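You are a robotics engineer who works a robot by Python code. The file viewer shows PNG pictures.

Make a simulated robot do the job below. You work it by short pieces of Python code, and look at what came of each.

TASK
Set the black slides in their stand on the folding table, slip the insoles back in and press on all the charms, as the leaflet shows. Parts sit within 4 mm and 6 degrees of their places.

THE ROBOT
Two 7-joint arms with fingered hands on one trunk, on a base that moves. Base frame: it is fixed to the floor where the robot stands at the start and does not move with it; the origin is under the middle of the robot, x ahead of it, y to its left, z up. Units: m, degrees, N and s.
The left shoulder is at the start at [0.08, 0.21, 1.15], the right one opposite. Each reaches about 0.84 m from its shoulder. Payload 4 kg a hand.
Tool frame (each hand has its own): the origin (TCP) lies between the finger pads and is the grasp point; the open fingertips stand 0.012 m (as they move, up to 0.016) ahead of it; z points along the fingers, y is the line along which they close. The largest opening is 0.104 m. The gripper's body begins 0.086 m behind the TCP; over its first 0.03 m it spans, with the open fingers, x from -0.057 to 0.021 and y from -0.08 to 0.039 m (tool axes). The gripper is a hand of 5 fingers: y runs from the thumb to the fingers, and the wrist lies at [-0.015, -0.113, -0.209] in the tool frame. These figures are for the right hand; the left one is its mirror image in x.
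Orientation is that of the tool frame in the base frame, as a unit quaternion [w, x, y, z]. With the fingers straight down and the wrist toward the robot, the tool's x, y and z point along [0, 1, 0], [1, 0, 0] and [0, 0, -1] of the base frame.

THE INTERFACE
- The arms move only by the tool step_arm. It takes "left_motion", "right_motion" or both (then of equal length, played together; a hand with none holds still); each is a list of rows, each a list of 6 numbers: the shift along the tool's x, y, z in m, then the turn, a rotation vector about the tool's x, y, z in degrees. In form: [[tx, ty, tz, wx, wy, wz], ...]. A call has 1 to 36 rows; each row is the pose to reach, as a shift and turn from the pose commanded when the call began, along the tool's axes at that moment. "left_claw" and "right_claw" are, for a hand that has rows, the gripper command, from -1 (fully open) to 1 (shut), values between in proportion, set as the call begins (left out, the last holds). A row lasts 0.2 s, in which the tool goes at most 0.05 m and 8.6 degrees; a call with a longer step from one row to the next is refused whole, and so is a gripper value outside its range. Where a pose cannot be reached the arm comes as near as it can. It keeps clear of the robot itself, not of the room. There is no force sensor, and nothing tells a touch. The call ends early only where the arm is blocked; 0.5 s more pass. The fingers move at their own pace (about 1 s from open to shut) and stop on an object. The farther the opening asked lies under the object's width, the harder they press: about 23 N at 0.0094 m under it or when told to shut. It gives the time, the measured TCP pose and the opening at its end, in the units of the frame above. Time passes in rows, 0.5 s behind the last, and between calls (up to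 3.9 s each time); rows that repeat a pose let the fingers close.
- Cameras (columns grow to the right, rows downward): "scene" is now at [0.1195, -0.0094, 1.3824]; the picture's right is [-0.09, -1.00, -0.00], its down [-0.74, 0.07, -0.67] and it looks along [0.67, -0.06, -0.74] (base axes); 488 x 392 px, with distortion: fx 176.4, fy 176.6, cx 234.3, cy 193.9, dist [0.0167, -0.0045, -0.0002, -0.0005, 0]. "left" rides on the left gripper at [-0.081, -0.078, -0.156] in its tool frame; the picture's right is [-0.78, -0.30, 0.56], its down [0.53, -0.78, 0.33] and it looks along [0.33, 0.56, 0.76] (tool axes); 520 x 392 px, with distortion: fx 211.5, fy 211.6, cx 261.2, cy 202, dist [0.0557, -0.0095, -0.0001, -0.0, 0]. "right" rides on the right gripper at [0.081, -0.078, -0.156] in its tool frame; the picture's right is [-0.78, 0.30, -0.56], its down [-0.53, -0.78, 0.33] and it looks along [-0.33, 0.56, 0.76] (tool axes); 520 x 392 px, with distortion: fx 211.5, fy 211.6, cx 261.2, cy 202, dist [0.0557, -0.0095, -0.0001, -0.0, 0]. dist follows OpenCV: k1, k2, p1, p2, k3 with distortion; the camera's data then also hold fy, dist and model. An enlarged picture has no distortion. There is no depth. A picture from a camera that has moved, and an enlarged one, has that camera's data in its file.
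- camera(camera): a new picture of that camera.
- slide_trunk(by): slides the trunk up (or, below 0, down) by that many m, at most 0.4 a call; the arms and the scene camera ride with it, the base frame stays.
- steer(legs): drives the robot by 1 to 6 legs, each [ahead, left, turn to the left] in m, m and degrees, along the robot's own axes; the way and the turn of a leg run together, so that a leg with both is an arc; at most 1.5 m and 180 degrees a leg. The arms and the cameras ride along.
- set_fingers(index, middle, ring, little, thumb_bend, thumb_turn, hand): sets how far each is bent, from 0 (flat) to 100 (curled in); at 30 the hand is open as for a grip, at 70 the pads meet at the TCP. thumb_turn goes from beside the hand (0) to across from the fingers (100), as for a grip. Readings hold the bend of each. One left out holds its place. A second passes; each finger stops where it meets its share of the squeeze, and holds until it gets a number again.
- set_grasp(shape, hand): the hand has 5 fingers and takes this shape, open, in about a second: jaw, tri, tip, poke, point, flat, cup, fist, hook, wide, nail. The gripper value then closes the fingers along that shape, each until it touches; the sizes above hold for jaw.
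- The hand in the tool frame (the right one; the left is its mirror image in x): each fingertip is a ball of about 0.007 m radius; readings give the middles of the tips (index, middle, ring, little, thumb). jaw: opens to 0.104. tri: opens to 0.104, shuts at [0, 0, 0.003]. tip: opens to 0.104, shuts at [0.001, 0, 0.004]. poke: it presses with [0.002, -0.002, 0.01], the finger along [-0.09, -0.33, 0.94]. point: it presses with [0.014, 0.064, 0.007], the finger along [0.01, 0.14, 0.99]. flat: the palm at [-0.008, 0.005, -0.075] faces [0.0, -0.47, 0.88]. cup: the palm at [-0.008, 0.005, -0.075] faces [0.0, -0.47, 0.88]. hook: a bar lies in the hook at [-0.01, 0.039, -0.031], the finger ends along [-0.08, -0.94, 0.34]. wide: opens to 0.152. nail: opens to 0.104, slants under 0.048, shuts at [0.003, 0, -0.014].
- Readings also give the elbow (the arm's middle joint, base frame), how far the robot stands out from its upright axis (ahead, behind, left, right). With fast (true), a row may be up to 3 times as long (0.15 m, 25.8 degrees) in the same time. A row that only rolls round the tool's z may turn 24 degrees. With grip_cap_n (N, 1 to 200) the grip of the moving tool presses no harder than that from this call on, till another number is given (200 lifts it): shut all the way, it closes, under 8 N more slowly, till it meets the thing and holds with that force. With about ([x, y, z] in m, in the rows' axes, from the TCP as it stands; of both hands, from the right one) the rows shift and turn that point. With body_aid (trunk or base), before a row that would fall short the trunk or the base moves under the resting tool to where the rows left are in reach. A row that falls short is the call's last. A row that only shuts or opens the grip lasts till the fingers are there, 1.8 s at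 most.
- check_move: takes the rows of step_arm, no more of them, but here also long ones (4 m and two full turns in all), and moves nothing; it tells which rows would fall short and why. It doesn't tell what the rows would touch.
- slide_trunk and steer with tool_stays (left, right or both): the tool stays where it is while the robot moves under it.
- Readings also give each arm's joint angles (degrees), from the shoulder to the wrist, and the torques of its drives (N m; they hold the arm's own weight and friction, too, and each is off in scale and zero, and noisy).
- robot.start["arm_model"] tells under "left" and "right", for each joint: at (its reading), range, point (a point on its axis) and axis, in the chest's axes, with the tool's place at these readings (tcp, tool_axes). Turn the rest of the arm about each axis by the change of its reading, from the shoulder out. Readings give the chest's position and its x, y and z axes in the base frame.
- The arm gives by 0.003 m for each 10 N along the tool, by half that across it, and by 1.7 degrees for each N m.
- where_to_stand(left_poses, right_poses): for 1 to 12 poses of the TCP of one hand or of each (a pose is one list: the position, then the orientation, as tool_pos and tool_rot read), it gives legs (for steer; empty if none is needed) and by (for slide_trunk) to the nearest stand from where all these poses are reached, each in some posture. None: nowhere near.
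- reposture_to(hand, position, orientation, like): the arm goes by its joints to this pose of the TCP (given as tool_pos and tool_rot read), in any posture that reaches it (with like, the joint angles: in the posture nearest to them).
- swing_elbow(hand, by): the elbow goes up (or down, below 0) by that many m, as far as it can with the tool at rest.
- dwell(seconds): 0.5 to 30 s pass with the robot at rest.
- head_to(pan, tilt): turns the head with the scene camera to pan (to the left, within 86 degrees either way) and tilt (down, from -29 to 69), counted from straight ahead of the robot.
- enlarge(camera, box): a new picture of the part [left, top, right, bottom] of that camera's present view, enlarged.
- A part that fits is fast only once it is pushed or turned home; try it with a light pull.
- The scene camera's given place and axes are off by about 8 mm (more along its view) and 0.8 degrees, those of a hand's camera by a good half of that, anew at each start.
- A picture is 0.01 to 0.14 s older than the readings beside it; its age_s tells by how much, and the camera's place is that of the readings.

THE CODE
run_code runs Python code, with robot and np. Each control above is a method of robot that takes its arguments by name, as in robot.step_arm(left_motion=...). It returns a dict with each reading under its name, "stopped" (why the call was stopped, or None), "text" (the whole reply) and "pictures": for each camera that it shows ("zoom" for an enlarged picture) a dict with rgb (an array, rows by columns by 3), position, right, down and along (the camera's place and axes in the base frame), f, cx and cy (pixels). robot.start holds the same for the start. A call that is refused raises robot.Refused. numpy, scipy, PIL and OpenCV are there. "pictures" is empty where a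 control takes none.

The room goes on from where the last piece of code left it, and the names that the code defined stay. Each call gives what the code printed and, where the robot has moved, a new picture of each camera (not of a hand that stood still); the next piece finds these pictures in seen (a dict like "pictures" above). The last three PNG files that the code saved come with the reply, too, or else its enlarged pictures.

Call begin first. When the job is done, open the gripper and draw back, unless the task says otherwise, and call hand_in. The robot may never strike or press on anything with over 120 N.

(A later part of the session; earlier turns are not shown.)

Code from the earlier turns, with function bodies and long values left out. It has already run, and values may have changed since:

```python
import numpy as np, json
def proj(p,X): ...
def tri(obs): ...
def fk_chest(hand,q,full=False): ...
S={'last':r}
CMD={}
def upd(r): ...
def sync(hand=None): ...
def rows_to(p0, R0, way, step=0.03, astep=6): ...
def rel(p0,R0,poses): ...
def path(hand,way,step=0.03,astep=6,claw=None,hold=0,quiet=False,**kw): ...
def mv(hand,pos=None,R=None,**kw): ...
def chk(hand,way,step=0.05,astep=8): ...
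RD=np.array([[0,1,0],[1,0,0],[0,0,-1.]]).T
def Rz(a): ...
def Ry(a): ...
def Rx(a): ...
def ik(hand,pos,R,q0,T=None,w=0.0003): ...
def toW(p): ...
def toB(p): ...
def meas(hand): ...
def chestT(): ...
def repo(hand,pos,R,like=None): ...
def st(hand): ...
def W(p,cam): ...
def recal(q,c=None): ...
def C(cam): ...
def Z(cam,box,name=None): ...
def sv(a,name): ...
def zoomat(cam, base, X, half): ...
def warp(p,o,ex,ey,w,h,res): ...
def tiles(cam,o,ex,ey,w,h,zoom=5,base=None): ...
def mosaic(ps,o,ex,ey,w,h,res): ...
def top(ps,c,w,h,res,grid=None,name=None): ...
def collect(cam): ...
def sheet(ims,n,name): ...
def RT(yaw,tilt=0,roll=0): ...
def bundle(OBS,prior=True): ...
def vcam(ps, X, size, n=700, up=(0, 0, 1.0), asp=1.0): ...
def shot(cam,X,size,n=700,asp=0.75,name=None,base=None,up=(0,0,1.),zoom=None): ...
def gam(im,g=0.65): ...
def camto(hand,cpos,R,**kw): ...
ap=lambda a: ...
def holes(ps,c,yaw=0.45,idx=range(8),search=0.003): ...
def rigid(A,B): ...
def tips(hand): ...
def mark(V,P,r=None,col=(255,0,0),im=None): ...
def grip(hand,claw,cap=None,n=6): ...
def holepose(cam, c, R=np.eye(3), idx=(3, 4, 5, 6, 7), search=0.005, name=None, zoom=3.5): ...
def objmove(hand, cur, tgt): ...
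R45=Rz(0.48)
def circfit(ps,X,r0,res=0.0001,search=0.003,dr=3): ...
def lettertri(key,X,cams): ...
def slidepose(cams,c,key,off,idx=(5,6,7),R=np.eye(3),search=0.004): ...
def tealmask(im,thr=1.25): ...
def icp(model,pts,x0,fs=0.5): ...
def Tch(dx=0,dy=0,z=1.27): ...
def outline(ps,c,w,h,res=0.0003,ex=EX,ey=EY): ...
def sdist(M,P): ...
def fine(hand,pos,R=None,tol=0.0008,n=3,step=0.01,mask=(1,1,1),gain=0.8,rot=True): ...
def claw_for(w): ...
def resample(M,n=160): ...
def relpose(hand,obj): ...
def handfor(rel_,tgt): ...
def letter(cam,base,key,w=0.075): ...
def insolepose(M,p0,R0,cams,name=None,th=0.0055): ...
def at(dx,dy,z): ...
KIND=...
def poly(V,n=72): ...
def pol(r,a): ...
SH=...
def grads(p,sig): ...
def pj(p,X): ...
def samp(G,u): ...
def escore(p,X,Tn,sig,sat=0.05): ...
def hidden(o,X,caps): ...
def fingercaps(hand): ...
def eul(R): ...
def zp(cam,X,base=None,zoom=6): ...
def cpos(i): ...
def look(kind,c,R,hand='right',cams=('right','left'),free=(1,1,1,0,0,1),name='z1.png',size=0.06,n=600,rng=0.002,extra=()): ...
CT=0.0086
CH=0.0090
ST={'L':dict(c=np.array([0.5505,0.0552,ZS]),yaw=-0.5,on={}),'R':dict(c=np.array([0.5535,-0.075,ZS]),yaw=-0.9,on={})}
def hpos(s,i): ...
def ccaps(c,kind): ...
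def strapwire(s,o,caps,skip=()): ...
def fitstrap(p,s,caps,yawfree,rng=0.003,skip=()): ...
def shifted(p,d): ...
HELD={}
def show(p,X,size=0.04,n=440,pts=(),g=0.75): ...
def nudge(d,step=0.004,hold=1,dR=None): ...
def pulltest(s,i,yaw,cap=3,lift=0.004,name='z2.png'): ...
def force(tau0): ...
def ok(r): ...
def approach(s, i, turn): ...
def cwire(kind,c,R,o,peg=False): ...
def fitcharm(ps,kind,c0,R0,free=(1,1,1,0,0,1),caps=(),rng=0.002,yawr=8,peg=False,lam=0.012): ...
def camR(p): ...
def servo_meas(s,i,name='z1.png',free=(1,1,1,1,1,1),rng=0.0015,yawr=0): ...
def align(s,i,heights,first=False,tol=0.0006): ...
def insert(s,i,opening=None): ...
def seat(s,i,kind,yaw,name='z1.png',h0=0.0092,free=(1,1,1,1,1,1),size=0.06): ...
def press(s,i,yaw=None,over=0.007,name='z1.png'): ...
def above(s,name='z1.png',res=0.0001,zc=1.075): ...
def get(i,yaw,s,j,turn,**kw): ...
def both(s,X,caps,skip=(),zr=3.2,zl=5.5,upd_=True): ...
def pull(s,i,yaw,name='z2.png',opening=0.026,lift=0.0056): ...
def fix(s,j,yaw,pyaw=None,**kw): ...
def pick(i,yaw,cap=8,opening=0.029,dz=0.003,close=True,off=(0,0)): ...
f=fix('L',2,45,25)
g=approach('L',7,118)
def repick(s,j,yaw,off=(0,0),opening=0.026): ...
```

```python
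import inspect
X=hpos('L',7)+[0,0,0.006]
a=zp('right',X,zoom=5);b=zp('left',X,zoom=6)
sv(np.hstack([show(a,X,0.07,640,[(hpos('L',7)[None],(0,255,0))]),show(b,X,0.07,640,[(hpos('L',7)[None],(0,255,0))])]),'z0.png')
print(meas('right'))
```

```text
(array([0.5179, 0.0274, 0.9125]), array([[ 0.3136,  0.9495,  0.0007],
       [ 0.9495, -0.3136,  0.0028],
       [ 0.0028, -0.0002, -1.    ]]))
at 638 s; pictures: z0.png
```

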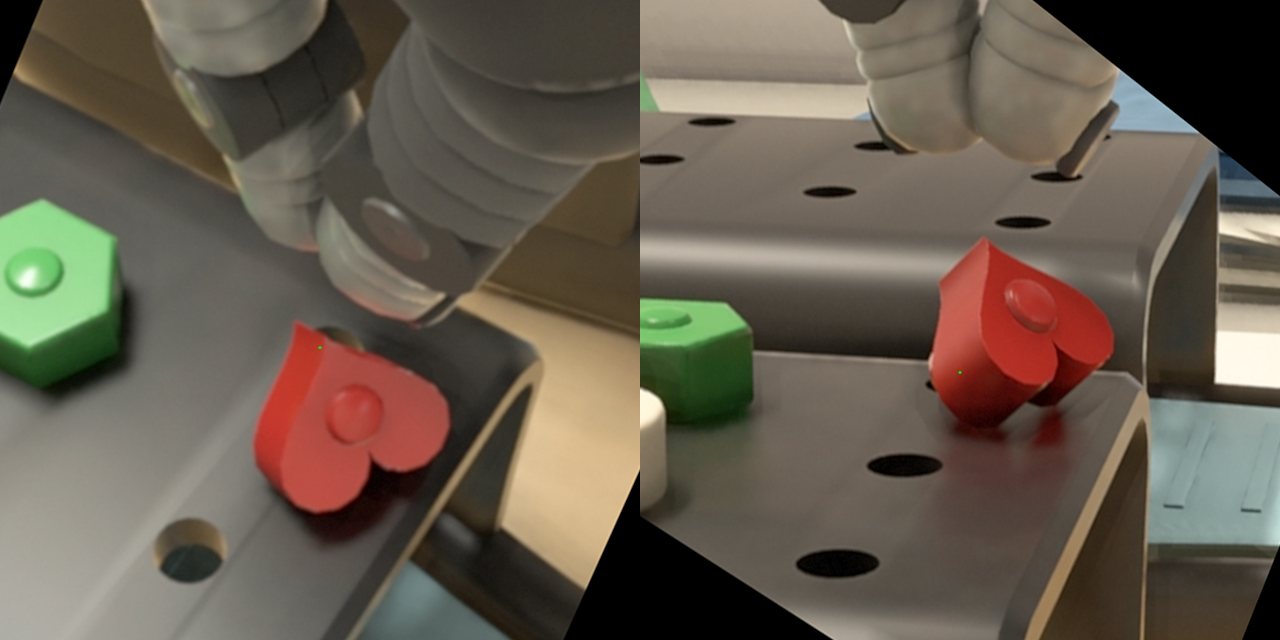

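```python
h=hpos('L',7);caps=fingercaps('right')
hc=[(h+[-0.004,0.003,0.008],0.013)]
a,b,d,d2=both('L',h+[0,0,0.006],caps+hc,skip=(7,),zr=3.5)
h=hpos('L',7)
best=[]
for yw in (40,55,70):
  for tl in (30,45):
    R0=Rz(yw)@Ry(tl)
    c0=h+Rz(yw)@np.array([0.009,0,0.013])
    c,R,v=fitcharm([a,b],'heart',c0,R0,(1,1,1,1,1,1),caps,0.002,yawr=0,lam=0.0005)
    best.append((v,c,R));print(yw,tl,np.round((c-h)*1000,1),eul(R),'%.2f'%v)
v,c,R=max(best,key=lambda x:x[0])
sv(np.hstack([show(q,c,0.06,640,[(cwire('heart',c,R,q['position'])[0][::2],(0,0,255)),(h[None],(0,255,0))]) for q in (a,b)]),'z0.png')
print('peg tip - hole',(c-R[:,2]*0.015-h)*1000, 'normal',R[:,2])
P=SH['heart'][0];print(P.min(0),P.max(0),CT)
```

```text
strap L [0.5488 0.0551] yaw -1.06 shift R [-0.7  0.  -0.4] 0.76 287 L [ 0.3 -0.1 -1.5] 0.79 244
40 30 [ 6.2  5.  10.6] [-3.8 25.3 42.6] 0.26
40 45 [ 6.1  3.9 14.2] [-7.9 44.  41.4] 0.22
55 30 [ 4.4  6.9 15.4] [ 8.9  1.2 46.4] 0.31
55 45 [ 6.5  4.1 10.6] [12.5 37.1 59.3] 0.22
70 30 [ 3.9  6.6 10.7] [ 1.5 27.9 75. ] 0.24
70 45 [ 3.6  6.7 11.7] [ 1.2 42.3 69.2] 0.20
peg tip - hole [2.5236 8.2624 0.6296] normal [ 0.1263 -0.0909  0.9878]
[-0.0086 -0.0096  0.    ] [0.0083 0.0096 0.    ] 0.0086
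at 638 s; pictures: z0.png
```

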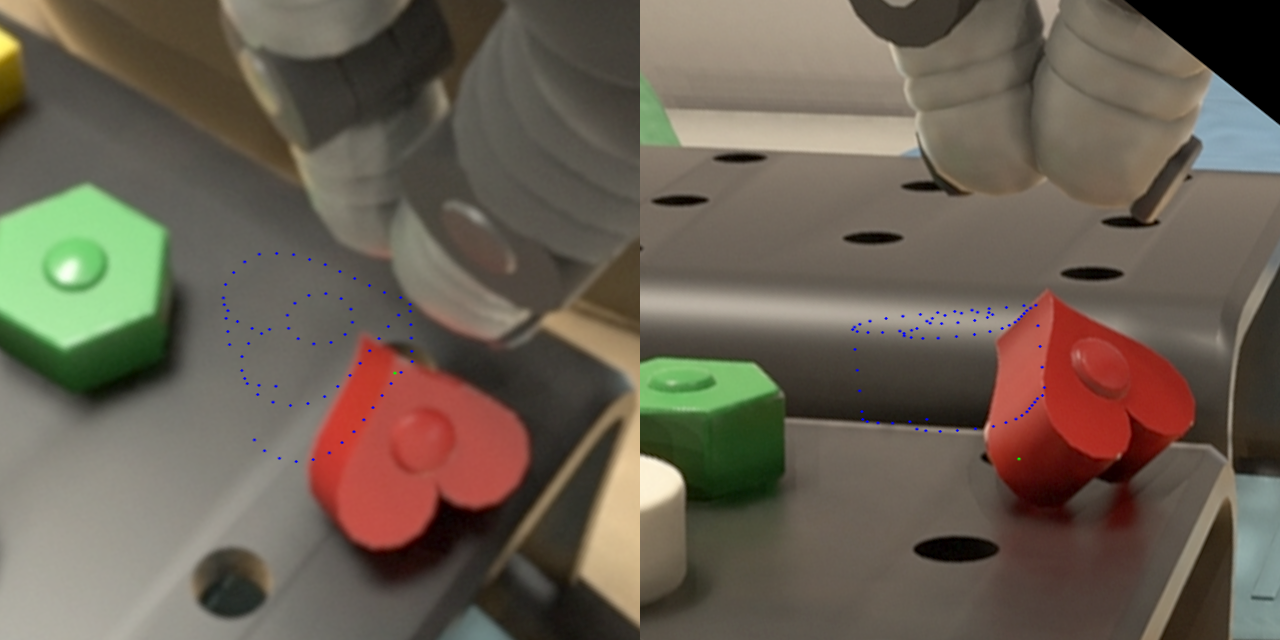

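```python
def sray(p,X,size,n,uv):
    X=np.array(X,float);d=X-p['position'];L=np.linalg.norm(d);d=d/L;ex=np.cross(d,[0,0,1.]);ex/=np.linalg.norm(ex);ey=np.cross(d,ex)
    Q=X+(uv[0]-n/2+.5)*size/n*ex+(uv[1]-n/2+.5)*size/n*ey;r=Q-p['position'];return p['position'],r/np.linalg.norm(r)
def meet(rs):
    A=sum(np.eye(3)-np.outer(r,r) for o,r in rs);B=sum((np.eye(3)-np.outer(r,r))@o for o,r in rs);X=np.linalg.solve(A,B)
    return X,[np.linalg.norm(np.cross(X-o,r))*1000 for o,r in rs]
F={}
for k,(u1,u2) in dict(tip=((364,335),(408,291)),boss=((423,438),(459,369)),notch=((437,484),(487,412))).items():
    F[k],e=meet([sray(a,c,0.06,640,u1),sray(b,c,0.06,640,u2)]);print(k,np.round((F[k]-h)*1000,1),np.round(e,2))
ex_=F['notch']-F['tip'];ex_/=np.linalg.norm(ex_);print(ex_,np.degrees(np.arctan2(ex_[1],ex_[0])),np.degrees(np.arcsin(ex_[2])))
yw=np.degrees(np.arctan2(ex_[1],ex_[0]));tl=-np.degrees(np.arcsin(ex_[2]))
best=[]
for dr in (-10,0,10):
    R0=Rz(yw)@Ry(tl)@Rx(dr)
    c1,R1,v=fitcharm([a,b],'heart',F['boss']-R0[:,2]*0.0007,R0,(1,1,1,1,1,1),caps,0.001,yawr=6,lam=0.0005)
    best.append((v,c1,R1));print(np.round((c1-h)*1000,1),eul(R1),'%.2f'%v)
v,c,R=max(best,key=lambda x:x[0])
sv(np.hstack([show(q,c,0.06,640,[(cwire('heart',c,R,q['position'])[0][::2],(0,0,255)),(h[None],(0,255,0))]) for q in (a,b)]),'z0.png')
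print('peg tip - hole',(c-R[:,2]*0.015-h)*1000, 'normal',R[:,2]);HT=(c.copy(),R.copy())
print(np.round(SH['heart'][0][::3,:2]*1000,1).tolist())
```

```text
tip [-2.7  8.  19.2] [1.47 1.47]
boss [-9.5 10.6 12.4] [0.1 0.1]
notch [-12.4  12.4   9. ] [0.05 0.05]
[-0.6549  0.2966 -0.6951] 155.63453234601297 -44.03755111345885
[-9.6 11.  12.4] [  1.3  47.9 150.6] 0.68
[-9.6 11.  12.4] [  1.3  48.  150.5] 0.68
[-9.7 11.  12.4] [  2.6  47.6 152.2] 0.68
peg tip - hole [-0.112   5.2568  2.3539] normal [-0.6353  0.3849  0.6695]
[[4.8, -0.1], [7.0, -1.1], [8.2, -3.3], [8.1, -5.8], [6.8, -7.9], [4.7, -9.2], [2.3, -9.2], [0.1, -8.2], [-1.9, -6.6], [-3.7, -4.8], [-5.4, -3.0], [-7.3, -1.3], [-8.6, 0.3], [-6.6, 1.8], [-4.9, 3.6], [-3.1, 5.4], [-1.3, 7.2], [0.8, 8.6], [3.1, 9.4], [5.5, 8.9], [7.4, 7.3], [8.3, 5.0], [7.9, 2.5], [6.4, 0.6]]
at 638 s; pictures: z0.png
```

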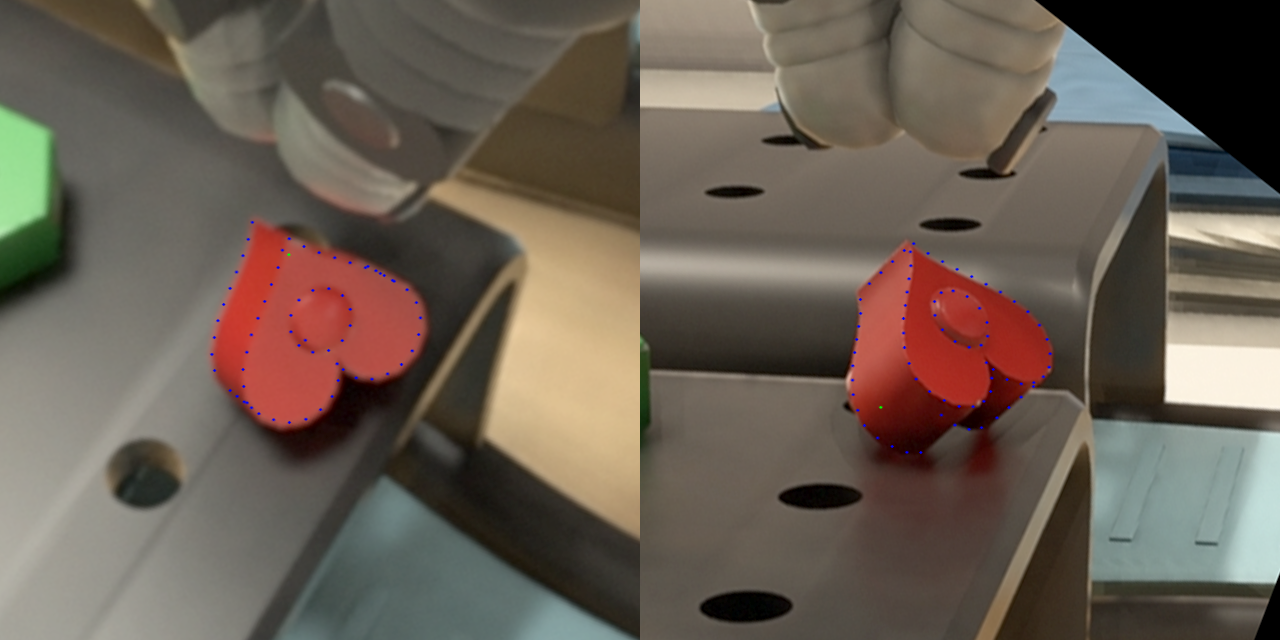

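```python
print('shut',S['last']['right_fingertips'])
nudge([0,0,0.02],step=0.01)
for w in (0.029,0.019):
    grip('right',claw_for(w),cap=8,n=5)
print(np.round(SH['hex'][0][::6,:2]*1000,1).tolist())
c,R=HT
for al in (8,12):
  for roll in (0,12,24):
    Rg=R@Ry(-roll)@Rz(-90-al)@RD
    g=c+R@np.array([0.0028,0,-0.003]);tcp=g-Rg@np.array([0.001,0,0.005])
    way=[(tcp+[0,0,0.04],Rg),(tcp,Rg)]
    t=robot.check_move(right_motion=rel(*CMD['right'],rows_to(*CMD['right'],way,0.04,8)))['text']
    print(al,roll,np.round(Rg[:,2],2),t[:300])
```

```text
shut [[0.002, 0.0022, 0.0042], [-0.0088, -0.0032, -0.0509], [-0.0254, -0.0069, -0.0596], [-0.0349, -0.0071, -0.0637], [-0.0012, -0.0069, 0.0035]]
right t 641.4 pos [0.5161 0.0273 0.9337] err mm [-3.1 -1.   1.6] rot err [-0.1  0.   0.2] open 0.0268 q [-57.5, 35.6, 28.9, 80.5, -42.8, -84.0, 41.4] elbow [ 0.15 -0.07  1.02] stopped None
  bend [58.0, 93.0, 95.0, 96.0, 59.0, 100.0] tips [[-0.0006, 0.021, 0.0036], [-0.0092, -0.0033, -0.047], [-0.0249, -0.007, -0.0561], [-0.0359, -0.0085, -0.0606], [-0.0001, -0.0217, 0.0028]]
right t 643.0 pos [0.5161 0.0273 0.9337] err mm [-3.1 -1.   1.6] rot err [-0.1  0.   0.2] open 0.0169 q [-57.5, 35.6, 28.9, 80.5, -42.8, -84.0, 41.4] elbow [ 0.15 -0.07  1.02] stopped None
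  bend [62.0, 93.0, 95.0, 96.0, 63.0, 100.0] tips [[0.0016, 0.0164, 0.0036], [-0.0088, -0.0042, -0.0463], [-0.0245, -0.0071, -0.0559], [-0.0369, -0.0097, -0.061], [-0.0001, -0.0184, 0.0029]]
[[8.2, 5.2], [3.9, 7.6], [-0.4, 9.7], [-4.6, 7.2], [-8.6, 4.5], [-8.6, -0.4], [-8.2, -5.2], [-3.9, -7.6], [0.4, -9.7], [4.6, -7.2], [8.6, -4.5], [8.6, 0.4]]
8 0 [ 0.64 -0.38 -0.67] every row is in reach
right fingertips at the last pose, as now bent (base frame): [[0.733, 0.033, 0.887], [0.695, 0.027, 0.927], [0.697, 0.02, 0.944], [0.698, 0.016, 0.957], [0.717, 0.003, 0.886]]
8 12 [ 0.5  -0.31 -0.81] every row is in reach
right fingertips at the last pose, as now bent (base frame): [[0.734, 0.033, 0.887], [0.703, 0.023, 0.933], [0.709, 0.016, 0.949], [0.712, 0.011, 0.961], [0.718, 0.003, 0.886]]
8 24 [ 0.34 -0.22 -0.91] every row is in reach
right fingertips at the last pose, as now bent (base frame): [[0.734, 0.033, 0.887], [0.713, 0.019, 0.937], [0.721, 0.011, 0.95], [0.727, 0.005, 0.962], [0.718, 0.003, 0.887]]
12 0 [ 0.64 -0.38 -0.67] every row is in reach
right fingertips at the last pose, as now bent (base frame): [[0.734, 0.033, 0.888], [0.694, 0.026, 0.927], [0.696, 0.019, 0.944], [0.696, 0.014, 0.957], [0.717, 0.004, 0.885]]
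12 12 [ 0.5  -0.31 -0.81] every row is in reach
right fingertips at the last pose, as now bent (base frame): [[0.734, 0.033, 0.888], [0.703, 0.023, 0.933], [0.708, 0.014, 0.948], [0.711, 0.009, 0.961], [0.717, 0.004, 0.886]]
12 24 [ 0.34 -0.22 -0.91] every row is in reach
right fingertips at the last pose, as now bent (base frame): [[0.735, 0.033, 0.887], [0.713, 0.019, 0.937], [0.72, 0.009, 0.95], [0.725, 0.003, 0.961], [0.717, 0.004, 0.886]]
at 643 s; pictures: scene, right
```

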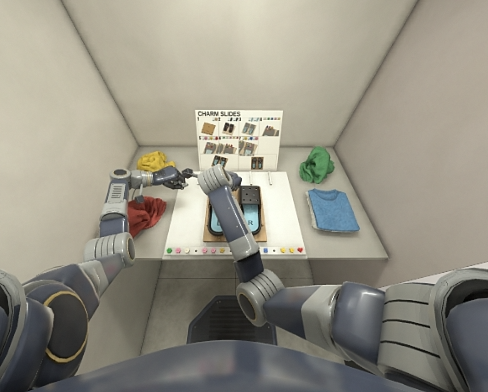

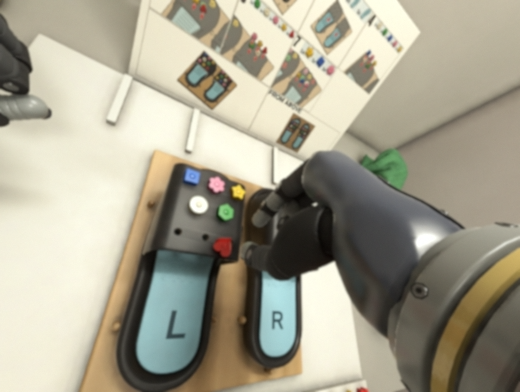

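```python
c,R=HT;al=6
Rg=R@Rz(-90-al)@RD
g=c+R@np.array([0.0026,0,-0.002]);tcp=g-Rg@np.array([0.0006,-0.0006,0.0033])
ok(path('right',[(tcp+[0,0,0.045],RT(20)),(tcp+[0,0,0.04],Rg)],step=0.015,astep=5,hold=2,quiet=True,claw=claw_for(0.031),grip_cap_n=8))
fine('right',tcp+[0,0,0.02],Rg,n=3,step=0.008,tol=0.0008)
st('right')
a=zp('right',c,zoom=4);b=zp('left',c,zoom=5)
sv(np.hstack([show(q,c+[0,0,0.008],0.08,640,[(cwire('heart',c,R,q['position'])[0][::2],(0,0,255)),(tips('right')[[0,4]],(0,255,0))]) for q in (a,b)]),'z0.png')
```

```text
right fine [0.5076 0.0398 0.908 ] err [ 0.6 -0.4  0.2] [0.3 0.1 0.4] cmd-off [ 3.9 -0.6 -0.9] n 1
right t 648.5 pos [0.5076 0.0398 0.908 ] err mm [-3.3  0.1  1.1] rot err [-0.   0.2  0.5] open 0.0293 q [-54.7, 12.1, 13.1, 90.3, -35.5, -50.0, -20.8] elbow [ 0.1  -0.17  0.97] stopped None
at 649 s; pictures: scene, right, z0.png
```

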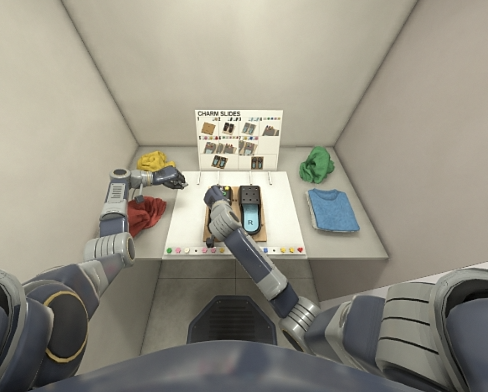

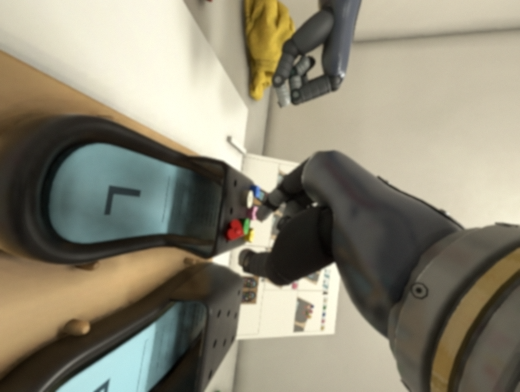

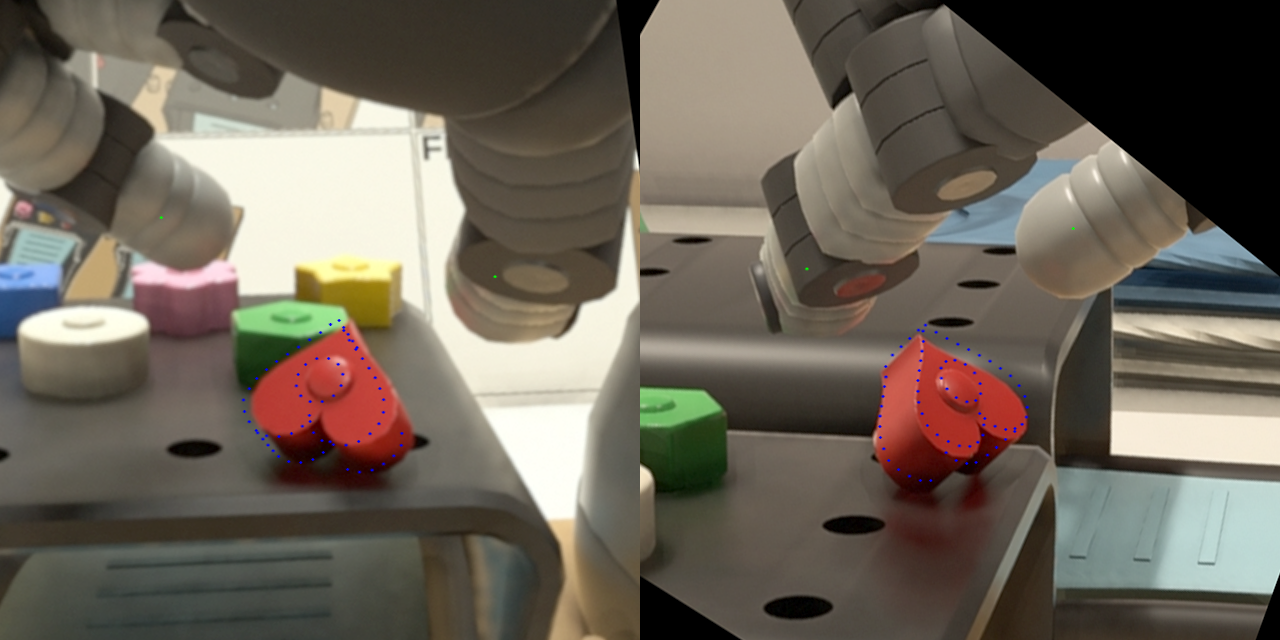

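```python
tcp2=tcp+[0,-0.0006,0]
fine('right',tcp2+[0,0,0.006],Rg,n=2,step=0.005,tol=0.0008)
fine('right',tcp2+[0,0,0.0003],Rg,n=3,step=0.003,tol=0.0006)
st('right')
a=zp('right',c,zoom=5);b=zp('left',c,zoom=6)
c1,R1,v=fitcharm([a],'heart',c,R,(1,1,0,0,0,0),fingercaps('right'),0.002,yawr=0);p,Rm=meas('right');print((c1-c)*1000,v,'in tool',Rm.T@(c1-p)*1000)
sv(np.hstack([show(q,c,0.07,640,[(cwire('heart',c1,R,q['position'])[0][::2],(0,0,255)),(tips('right')[[0,4]],(0,255,0))]) for q in (a,b)]),'z0.png')
print((tips('right')[[0,4]]-c)@R*1000)
```

```text
right fine [0.5072 0.0392 0.8937] err [ 0.2 -0.5 -0.1] [ 0.1 -0.3 -0.3] cmd-off [ 3.3 -0.1 -1.1] n 1
right fine [0.5073 0.0408 0.8867] err [ 0.3  1.1 -1.4] [-0.3  0.1 -0.1] cmd-off [ 2.3  0.4 -2.4] n 2
right t 651.8 pos [0.5073 0.0408 0.8867] err mm [-2.   0.7  0.9] rot err [-0.1  0.1  0.1] open 0.0293 q [-54.9, 11.2, 12.7, 87.1, -38.4, -47.5, -16.9] elbow [ 0.09 -0.18  0.97] stopped None
[0.4843 0.1581 0.    ] 0.6686630821071544 in tool [-3.0547 -0.483   0.8107]
[[  0.2293 -24.8185  -4.0717]
 [  4.9293  22.0384  -2.422 ]]
at 652 s; pictures: scene, right, z0.png
```

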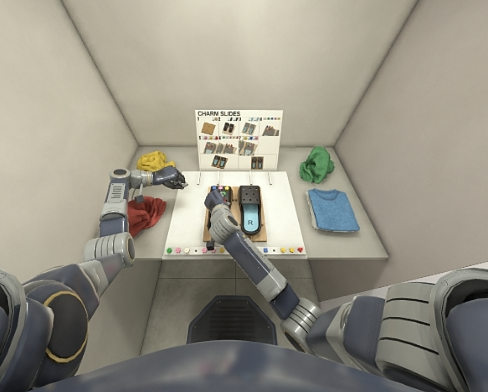

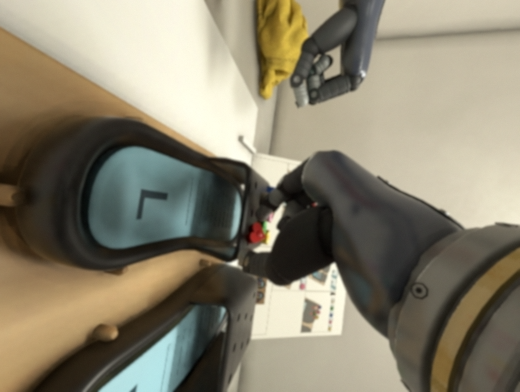

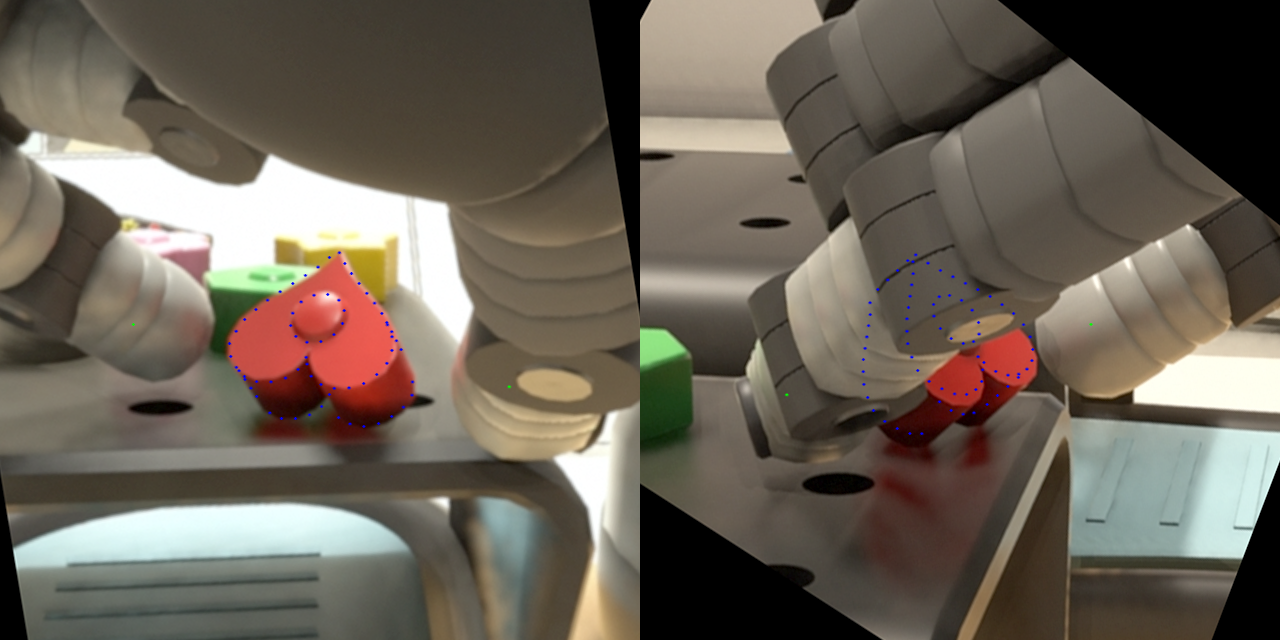

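```python
upd(robot.step_arm(right_motion=[[0]*6]*10,right_claw=1.0,grip_cap_n=5));st('right');print(S['last']['right_fingertips'])
upd(robot.step_arm(right_motion=[[0]*6]*3,right_claw=1.0,grip_cap_n=8));st('right');print(S['last']['right_fingertips'])
a=zp('right',c,zoom=5);b=zp('left',c,zoom=6)
c1,R1,v=fitcharm([a],'heart',c,R,(1,1,0,1,1,1),fingercaps('right'),0.002,yawr=0,lam=0.002);p,Rm=meas('right');print((c1-c)*1000,eul(R1),v,'in tool',Rm.T@(c1-p)*1000)
sv(np.hstack([show(q,c,0.07,640,[(cwire('heart',c1,R1,q['position'])[0][::2],(0,0,255)),(tips('right')[[0,4]],(0,255,0))]) for q in (a,b)]),'z0.png')
print((tips('right')[[0,4]]-c1)@R1*1000)
```

```text
right t 654.6 pos [0.5072 0.0408 0.8867] err mm [-2.1  0.8  0.9] rot err [-0.1  0.1  0.1] open 0.0143 q [-54.9, 11.2, 12.7, 87.1, -38.4, -47.5, -16.8] elbow [ 0.09 -0.18  0.97] stopped None
[[0.0005, 0.0146, 0.0039], [-0.0079, -0.0029, -0.0566], [-0.0244, -0.005, -0.0641], [-0.0373, -0.0055, -0.0687], [-0.0006, -0.0154, 0.0036]]
right t 655.3 pos [0.5072 0.0408 0.8868] err mm [-2.1  0.8  1. ] rot err [-0.1  0.1  0.1] open 0.0132 q [-54.9, 11.2, 12.7, 87.1, -38.4, -47.5, -16.8] elbow [ 0.09 -0.18  0.97] stopped None
[[0.0005, 0.0124, 0.0044], [-0.0079, -0.0021, -0.0583], [-0.0251, -0.0045, -0.0648], [-0.0368, -0.0063, -0.0699], [-0.0006, -0.0154, 0.0036]]
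[ 0.6811 -0.7847  0.    ] [  4.3  45.2 152.7] 0.6149495788054573 in tool [-3.5334 -1.1079  1.4384]
[[  2.1046 -13.9732  -2.797 ]
 [  4.6457  13.7435  -2.66  ]]
at 655 s; pictures: scene, right, z0.png
```

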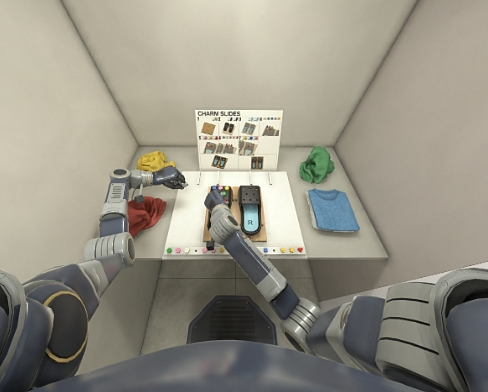

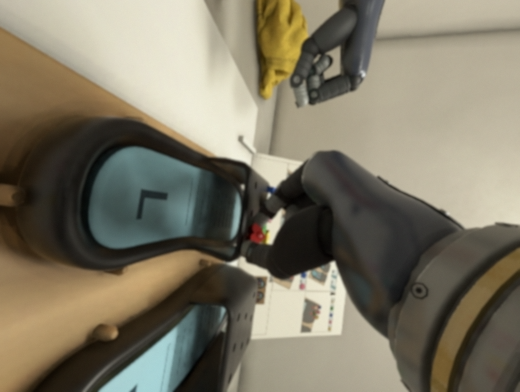

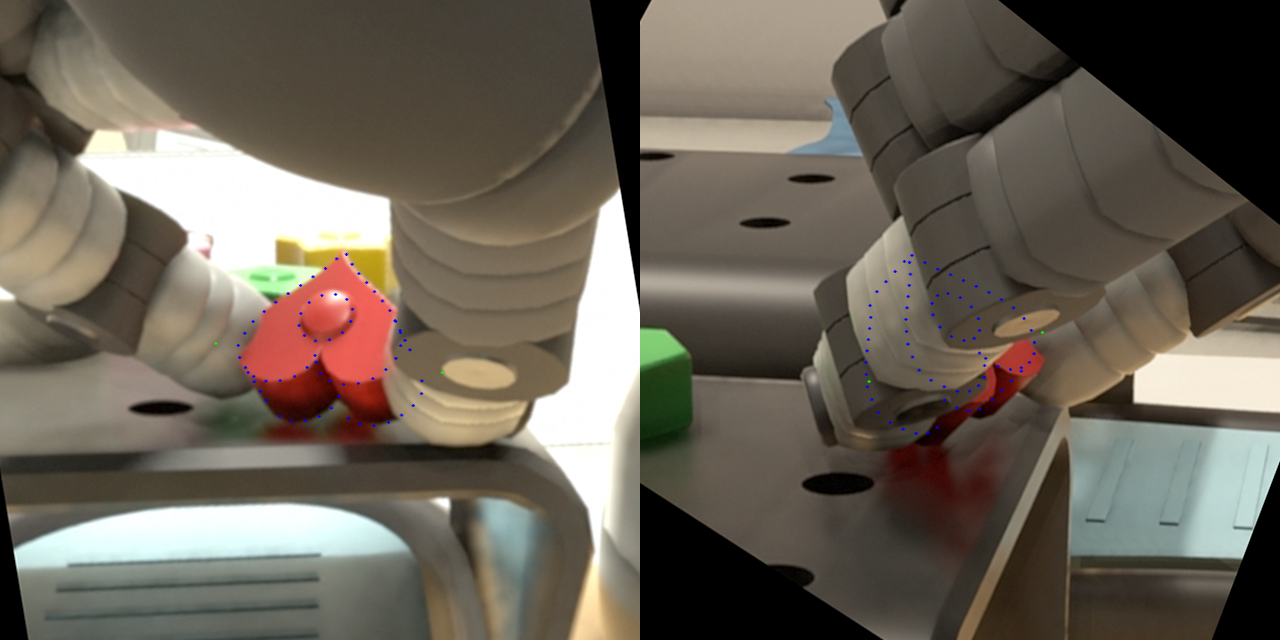

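```python
HELD.clear();HELD.update(kind='heart',p=Rm.T@(c1-p),R=Rm.T@R1,i=7,turn=90)
nudge([0,0,0.012],step=0.003,hold=0);nudge([0.004,0,0.012],step=0.006)
print(S['last']['right_opening'])
p,Rm=meas('right');a=zp('right',p,zoom=5)
c2,R2,v=fitcharm([a],'heart',p+Rm@HELD['p'],Rm@HELD['R'],(1,1,0,1,1,1),fingercaps('right'),0.0015,yawr=0,lam=0.002)
print('in tool',Rm.T@(c2-p)*1000,eul(R2),v)
im0=show(a,c2,0.06,520,[(cwire('heart',c2,R2,a['position'])[0][::2],(0,0,255))])
if v>0.45:
    Rg=Rz(89)@HELD['R'].T;print('hand',eul(Rg@RD.T))
    h=hpos('L',7)
    ok(mv('right',h+[0,0.004,0.04],Rg,step=0.01,astep=4,hold=2,quiet=True))
    p,Rm=meas('right');a=zp('right',p,zoom=5);b=zp('left',p,zoom=6)
    c2,R2,v=fitcharm([a],'heart',p+Rm@HELD['p'],Rm@HELD['R'],(1,1,0,1,1,1),fingercaps('right'),0.0015,yawr=0,lam=0.002)
    print('in tool',Rm.T@(c2-p)*1000,eul(R2),v,S['last']['right_opening'])
    sv(np.hstack([im0]+[show(q,c2,0.06,520,[(cwire('heart',c2,R2,q['position'])[0][::2],(0,0,255))]) for q in (a,b)]),'z0.png')
else: sv(im0,'z0.png')
```

```text
0.0115
in tool [-1.2652 -0.5375 -1.0352] [  2.7  45.  153.4] 0.657641703793318
hand [-2.6 -1.5 -8.4]
in tool [-2.8382 -2.2554  1.3732] [ 3.1  1.4 87.5] 0.5921254380549129 0.0115
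at 662 s; pictures: scene, right, z0.png
```

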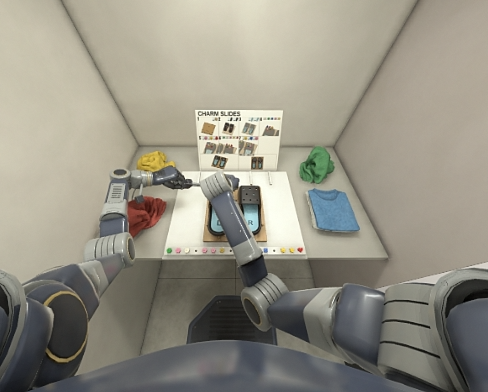

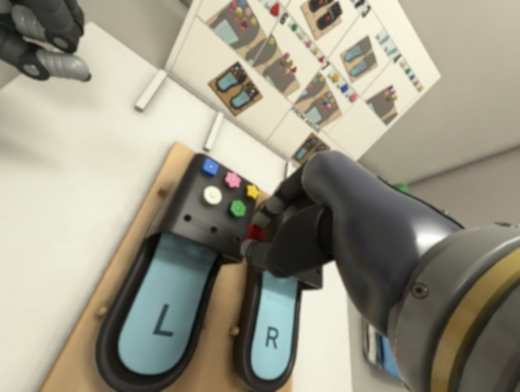

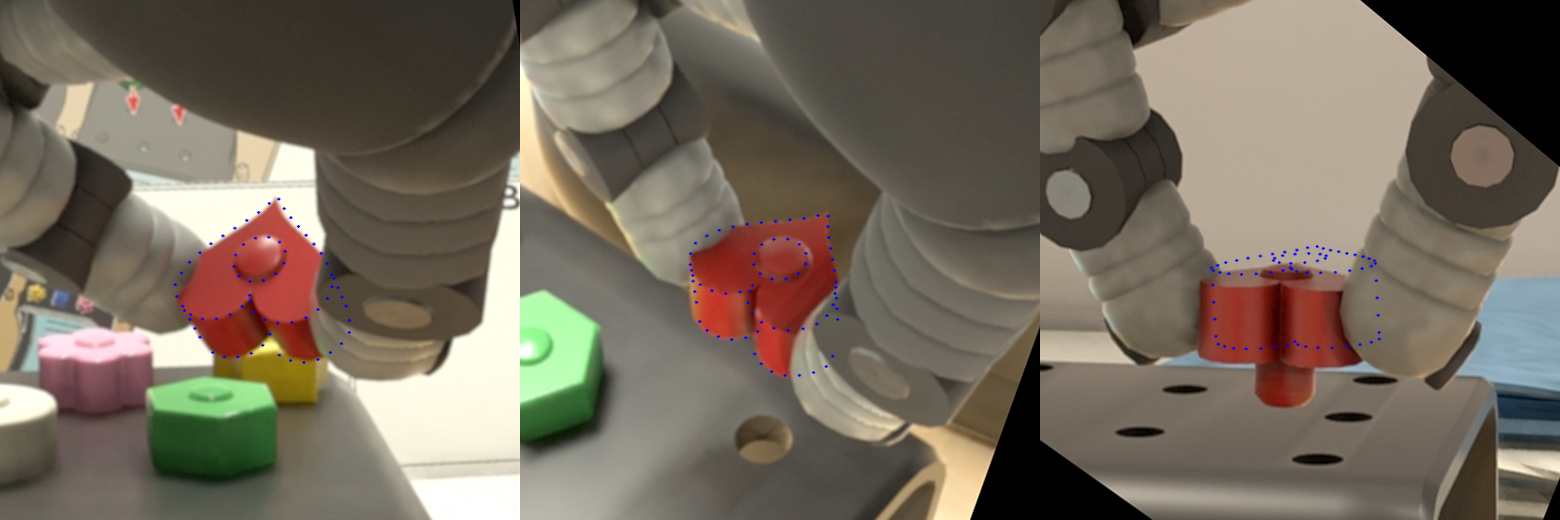

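```python
HELD.update(p=Rm.T@(c2+[0.0008,0,-0.0007]-p),R=Rm.T@R2);HELD.pop('pc',None)
h=hpos('L',7);Rg=Rz(89-eul(R2)[2])@CMD['right'][1]
ok(mv('right',h+[0,0,CH+0.006+0.012]-Rg@HELD['p'],Rg,step=0.008,hold=1,quiet=True))
print(align('L',7,(0.005,0.002),first=True));print(S['last']['right_opening'])
```

```text
strap L [0.5487 0.0548] yaw -1.23 shift R [-0.5 -0.8 -0.8] 0.72 353 L [ 0.5  0.1 -1.5] 0.81 235
   held heart tip-hole mm [-1.2 -1.8 13.6] rpy [-0.1  0.4 88.8] score 0.62 in cam [ -2.1  29.7 195.7]
   strap L [0.5489 0.0549] yaw -1.11 shift R [0.7 0.2 0.1] 0.71 315 L [ 0.1  0.3 -1.4] 0.80 274
   held heart tip-hole mm [0.1 0.7 5.6] rpy [ 0.1 -0.1 89.3] score 0.58 in cam [ -2.   30.  195.7]
   strap L [0.5489 0.0546] yaw -1.02 shift R [-0.2 -0.5 -0.2] 0.70 310 L [ 0.2  0.3 -1.5] 0.79 276
   held heart tip-hole mm [0.1 0.6 1.7] rpy [ 0.5 -0.3 89.8] score 0.58 in cam [ -2.   29.8 195.4]
True
0.0115
at 664 s; pictures: scene, right, z1.png
```

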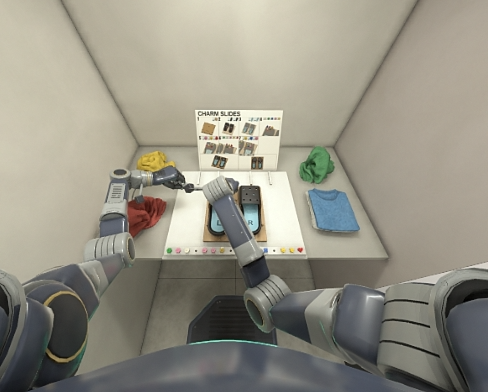

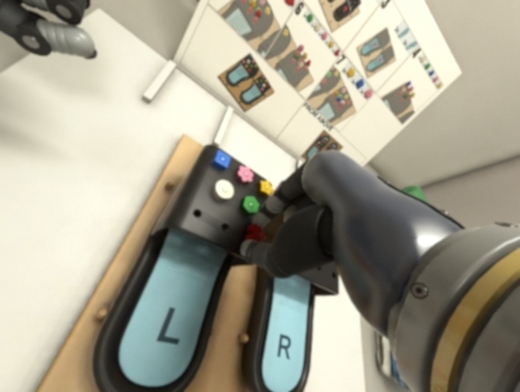

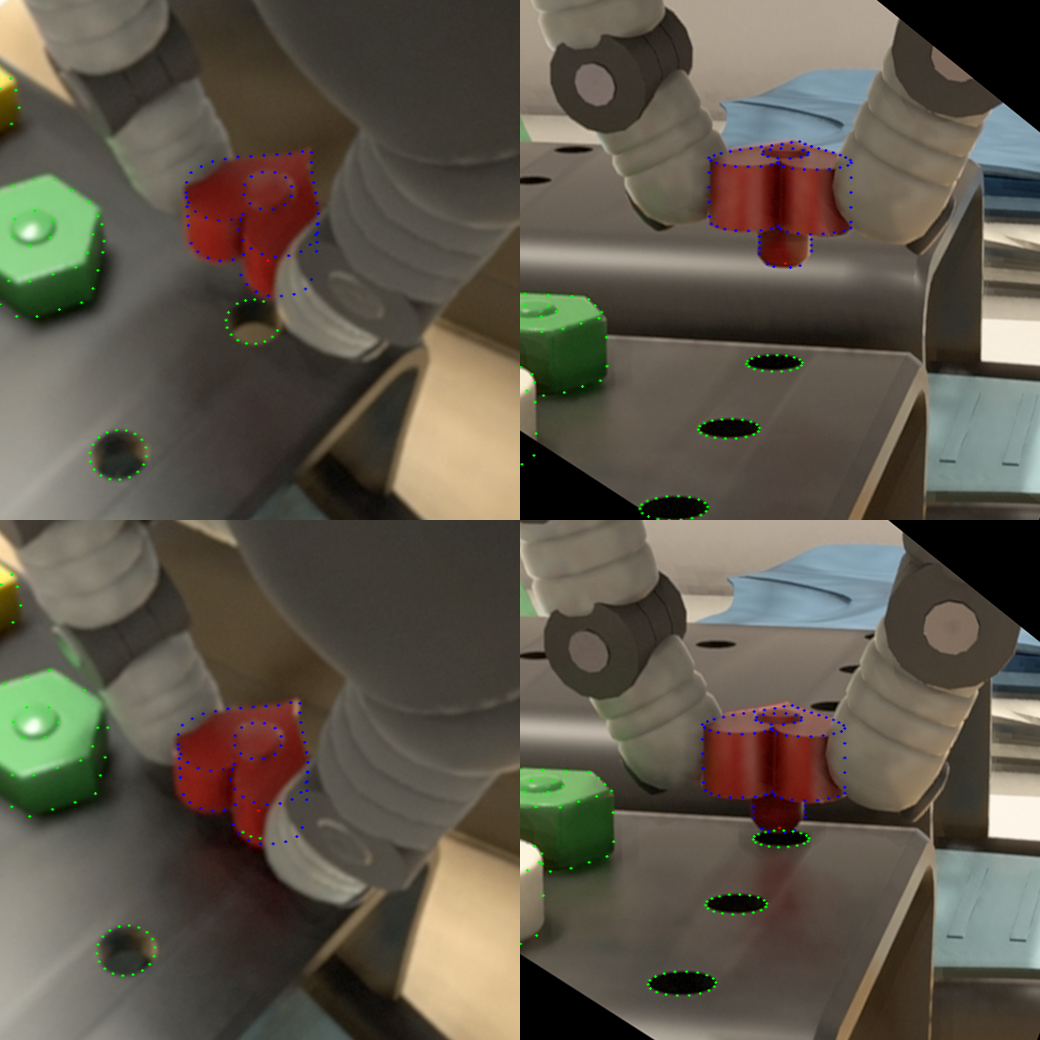

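```python
print(insert('L',7,opening=0.0228))
```

```text
strap L [0.5489 0.0547] yaw -1.15 shift R [ 0.9 -0.5 -1.6] 0.69 293 L [ 0.2  0.2 -1.5] 0.77 259
   held heart tip-hole mm [-0.1 -0.4 -3.6] rpy [ 0.3  0.6 88.1] score 0.62 in cam [ -2.3  29.6 196. ]
   strap L [0.5494 0.0545] yaw -1.29 shift R [ 1.3 -0.2  0.2] 0.72 326 L [-0.1  0.1 -1.6] 0.78 252
   SEAT L 7 heart top-hole mm [-0.4  -0.01  9.04] rpy [-0.4  0.4 95.1] yaw error 6.4 score 0.68
True
at 669 s; pictures: scene, right, z2.png, z1.png
```

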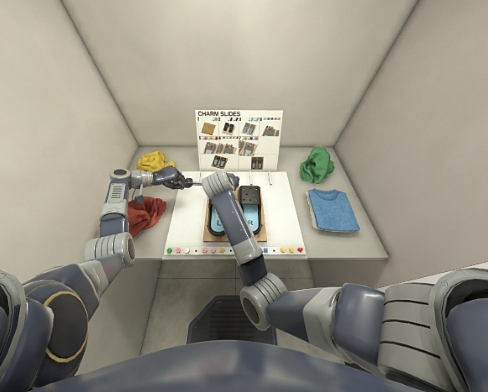

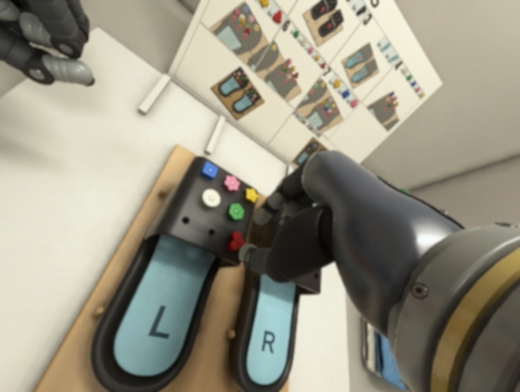

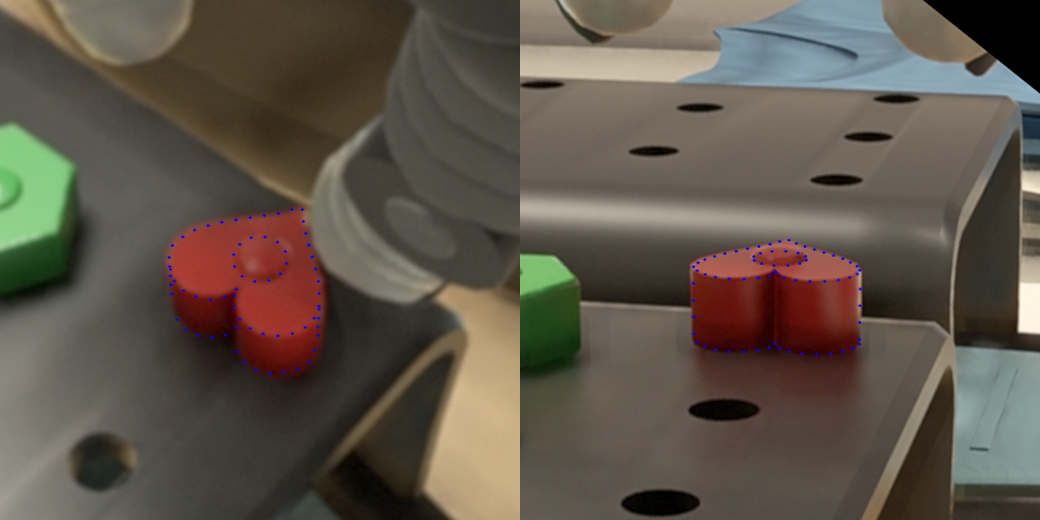

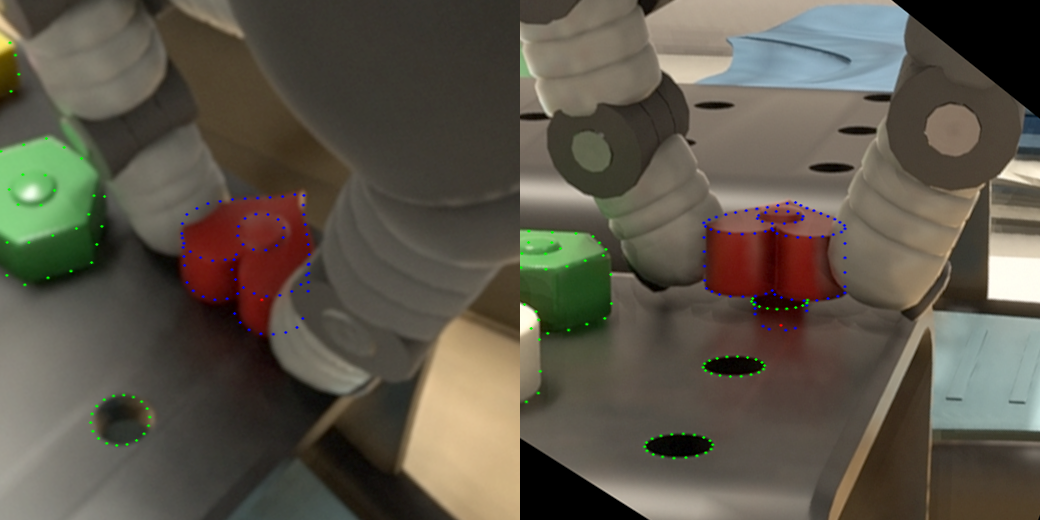

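```python
def yawof(s,j,y0):
    v=ST[s]['on'].pop(j);c=hpos(s,j)+[0,0,CH];caps=fingercaps('right')
    a,b,d,d2=both(s,c,caps+ccaps(c,v['kind']),skip=(j,));h=hpos(s,j)
    oc=[(q-d,r) for q,r in caps]+[q for k,u in ST[s]['on'].items() for q in ccaps(hpos(s,k)+[0,0,u['h']],u['kind'])]
    cc,R,sc=fitcharm([a,b],v['kind'],h+[0,0,CH],Rz(y0+ST[s]['yaw']),(1,1,1,0,0,1),oc,0.0005,yawr=5);ST[s]['on'][j]=v
    v['yaw']=eul(R)[2]-ST[s]['yaw'];print('   yaw error %.1f'%(v['yaw']-v['goal']),'off',np.round((cc-h)*1000,1),'%.2f'%sc)
    S['im']=np.hstack([show(q,cc,0.06,520,[(cwire(v['kind'],cc,R,q['position'])[0][::2],(0,0,255))]) for q in (a,b)]);return v['yaw']-v['goal'],d
def twist(s,j,yaw,off=(0,0),opening=0.026,dz=0.0025):
    v=ST[s]['on'][j];c=hpos(s,j)+[0,0,CH];Rg=RT(yaw);t=c+Rg@[off[0],off[1],0]
    tx=robot.check_move(right_motion=rel(*CMD['right'],rows_to(*CMD['right'],[(t+[0,0,0.03],Rg),(t,RT(yaw-8))],0.04,8)))['text']
    if 'every row is in reach' not in tx: print(tx);raise RuntimeError('reach')
    if S['last']['right_shape']!='tip': upd(robot.set_grasp(shape='tip',hand='right'))
    ok(mv('right',t+[0,0,0.028],Rg,step=0.015,astep=5,hold=3,quiet=True,claw=claw_for(opening),grip_cap_n=8))
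    fine('right',t+[0,0,0.012],Rg,n=2,step=0.008,tol=0.0008);fine('right',t+[0,0,dz+0.0005],Rg,n=2,step=0.003,tol=0.0009)
    upd(robot.step_arm(right_motion=[[0]*6]*10,right_claw=1.0,grip_cap_n=3.5));print('   opening',S['last']['right_opening'])
    e,d=yawof(s,j,v['yaw']);ims=[S['im']]
    for k in range(3):
        if abs(e)<1.2: break
        D=Rz(-np.clip(e,-12,12));r=hpos(s,j)+d-meas('right')[0];r[2]=0
        ok(nudge(r-D@r,dR=D,hold=2));e,d=yawof(s,j,v['yaw']-np.clip(e,-12,12)*0.8)
    ims.append(S['im'])
    upd(robot.step_arm(right_motion=[[0]*6]*6,right_claw=claw_for(opening),grip_cap_n=8))
    nudge([0,0,0.012],step=0.004,hold=0);nudge([0,0,0.022],step=0.01)
    seat(s,j,v['kind'],v['goal'],None);sv(np.vstack(ims+[S['im']]),'z1.png')
twist('L',7,-42,off=(-0.0006,-0.001),opening=0.028)
```

```text
right fine [0.5168 0.0279 0.8953] err [-0.8  0.5 -1.7] [ 0.1 -0.3  0.1] cmd-off [ 1.6 -0.1 -1.5] n 1
right fine [0.5175 0.0267 0.8878] err [-0.1 -0.7 -0.2] [-0.1 -0.1 -0.2] cmd-off [ 1.7  0.4 -0.7] n 1
   opening 0.0101
   strap L [0.5492 0.0542] yaw -1.28 shift R [-0.6 -0.1  0.7] 0.72 319 L [ 0.   0.4 -1.5] 0.78 243
   yaw error 4.8 off [0.1 0.1 9.1] 0.68
   strap L [0.549  0.0543] yaw -1.23 shift R [-1.1  0.5  0.7] 0.68 330 L [ 0.2  0.3 -1.5] 0.78 248
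   yaw error -1.7 off [ 0.2 -0.   9.4] 0.66
   strap L [0.5491 0.0547] yaw -1.09 shift R [0.  0.6 0. ] 0.70 327 L [ 0.2  0.  -1.6] 0.78 247
   yaw error -1.4 off [-0.  -0.   9.4] 0.64
   strap L [0.549  0.0549] yaw -1.05 shift R [-0.4  0.3  0.1] 0.72 317 L [ 0.2 -0.1 -1.6] 0.79 239
   yaw error 1.5 off [0.  0.1 9.2] 0.66
   strap L [0.549  0.0549] yaw -1.07 shift R [-0.5  0.4  1. ] 0.72 403 L [ 0.3 -0.  -1.5] 0.79 250
   SEAT L 7 heart top-hole mm [-0.23  0.39  9.21] rpy [ 0.2  0.9 93.4] yaw error 4.5 score 0.73
at 684 s; pictures: scene, right, z1.png
```

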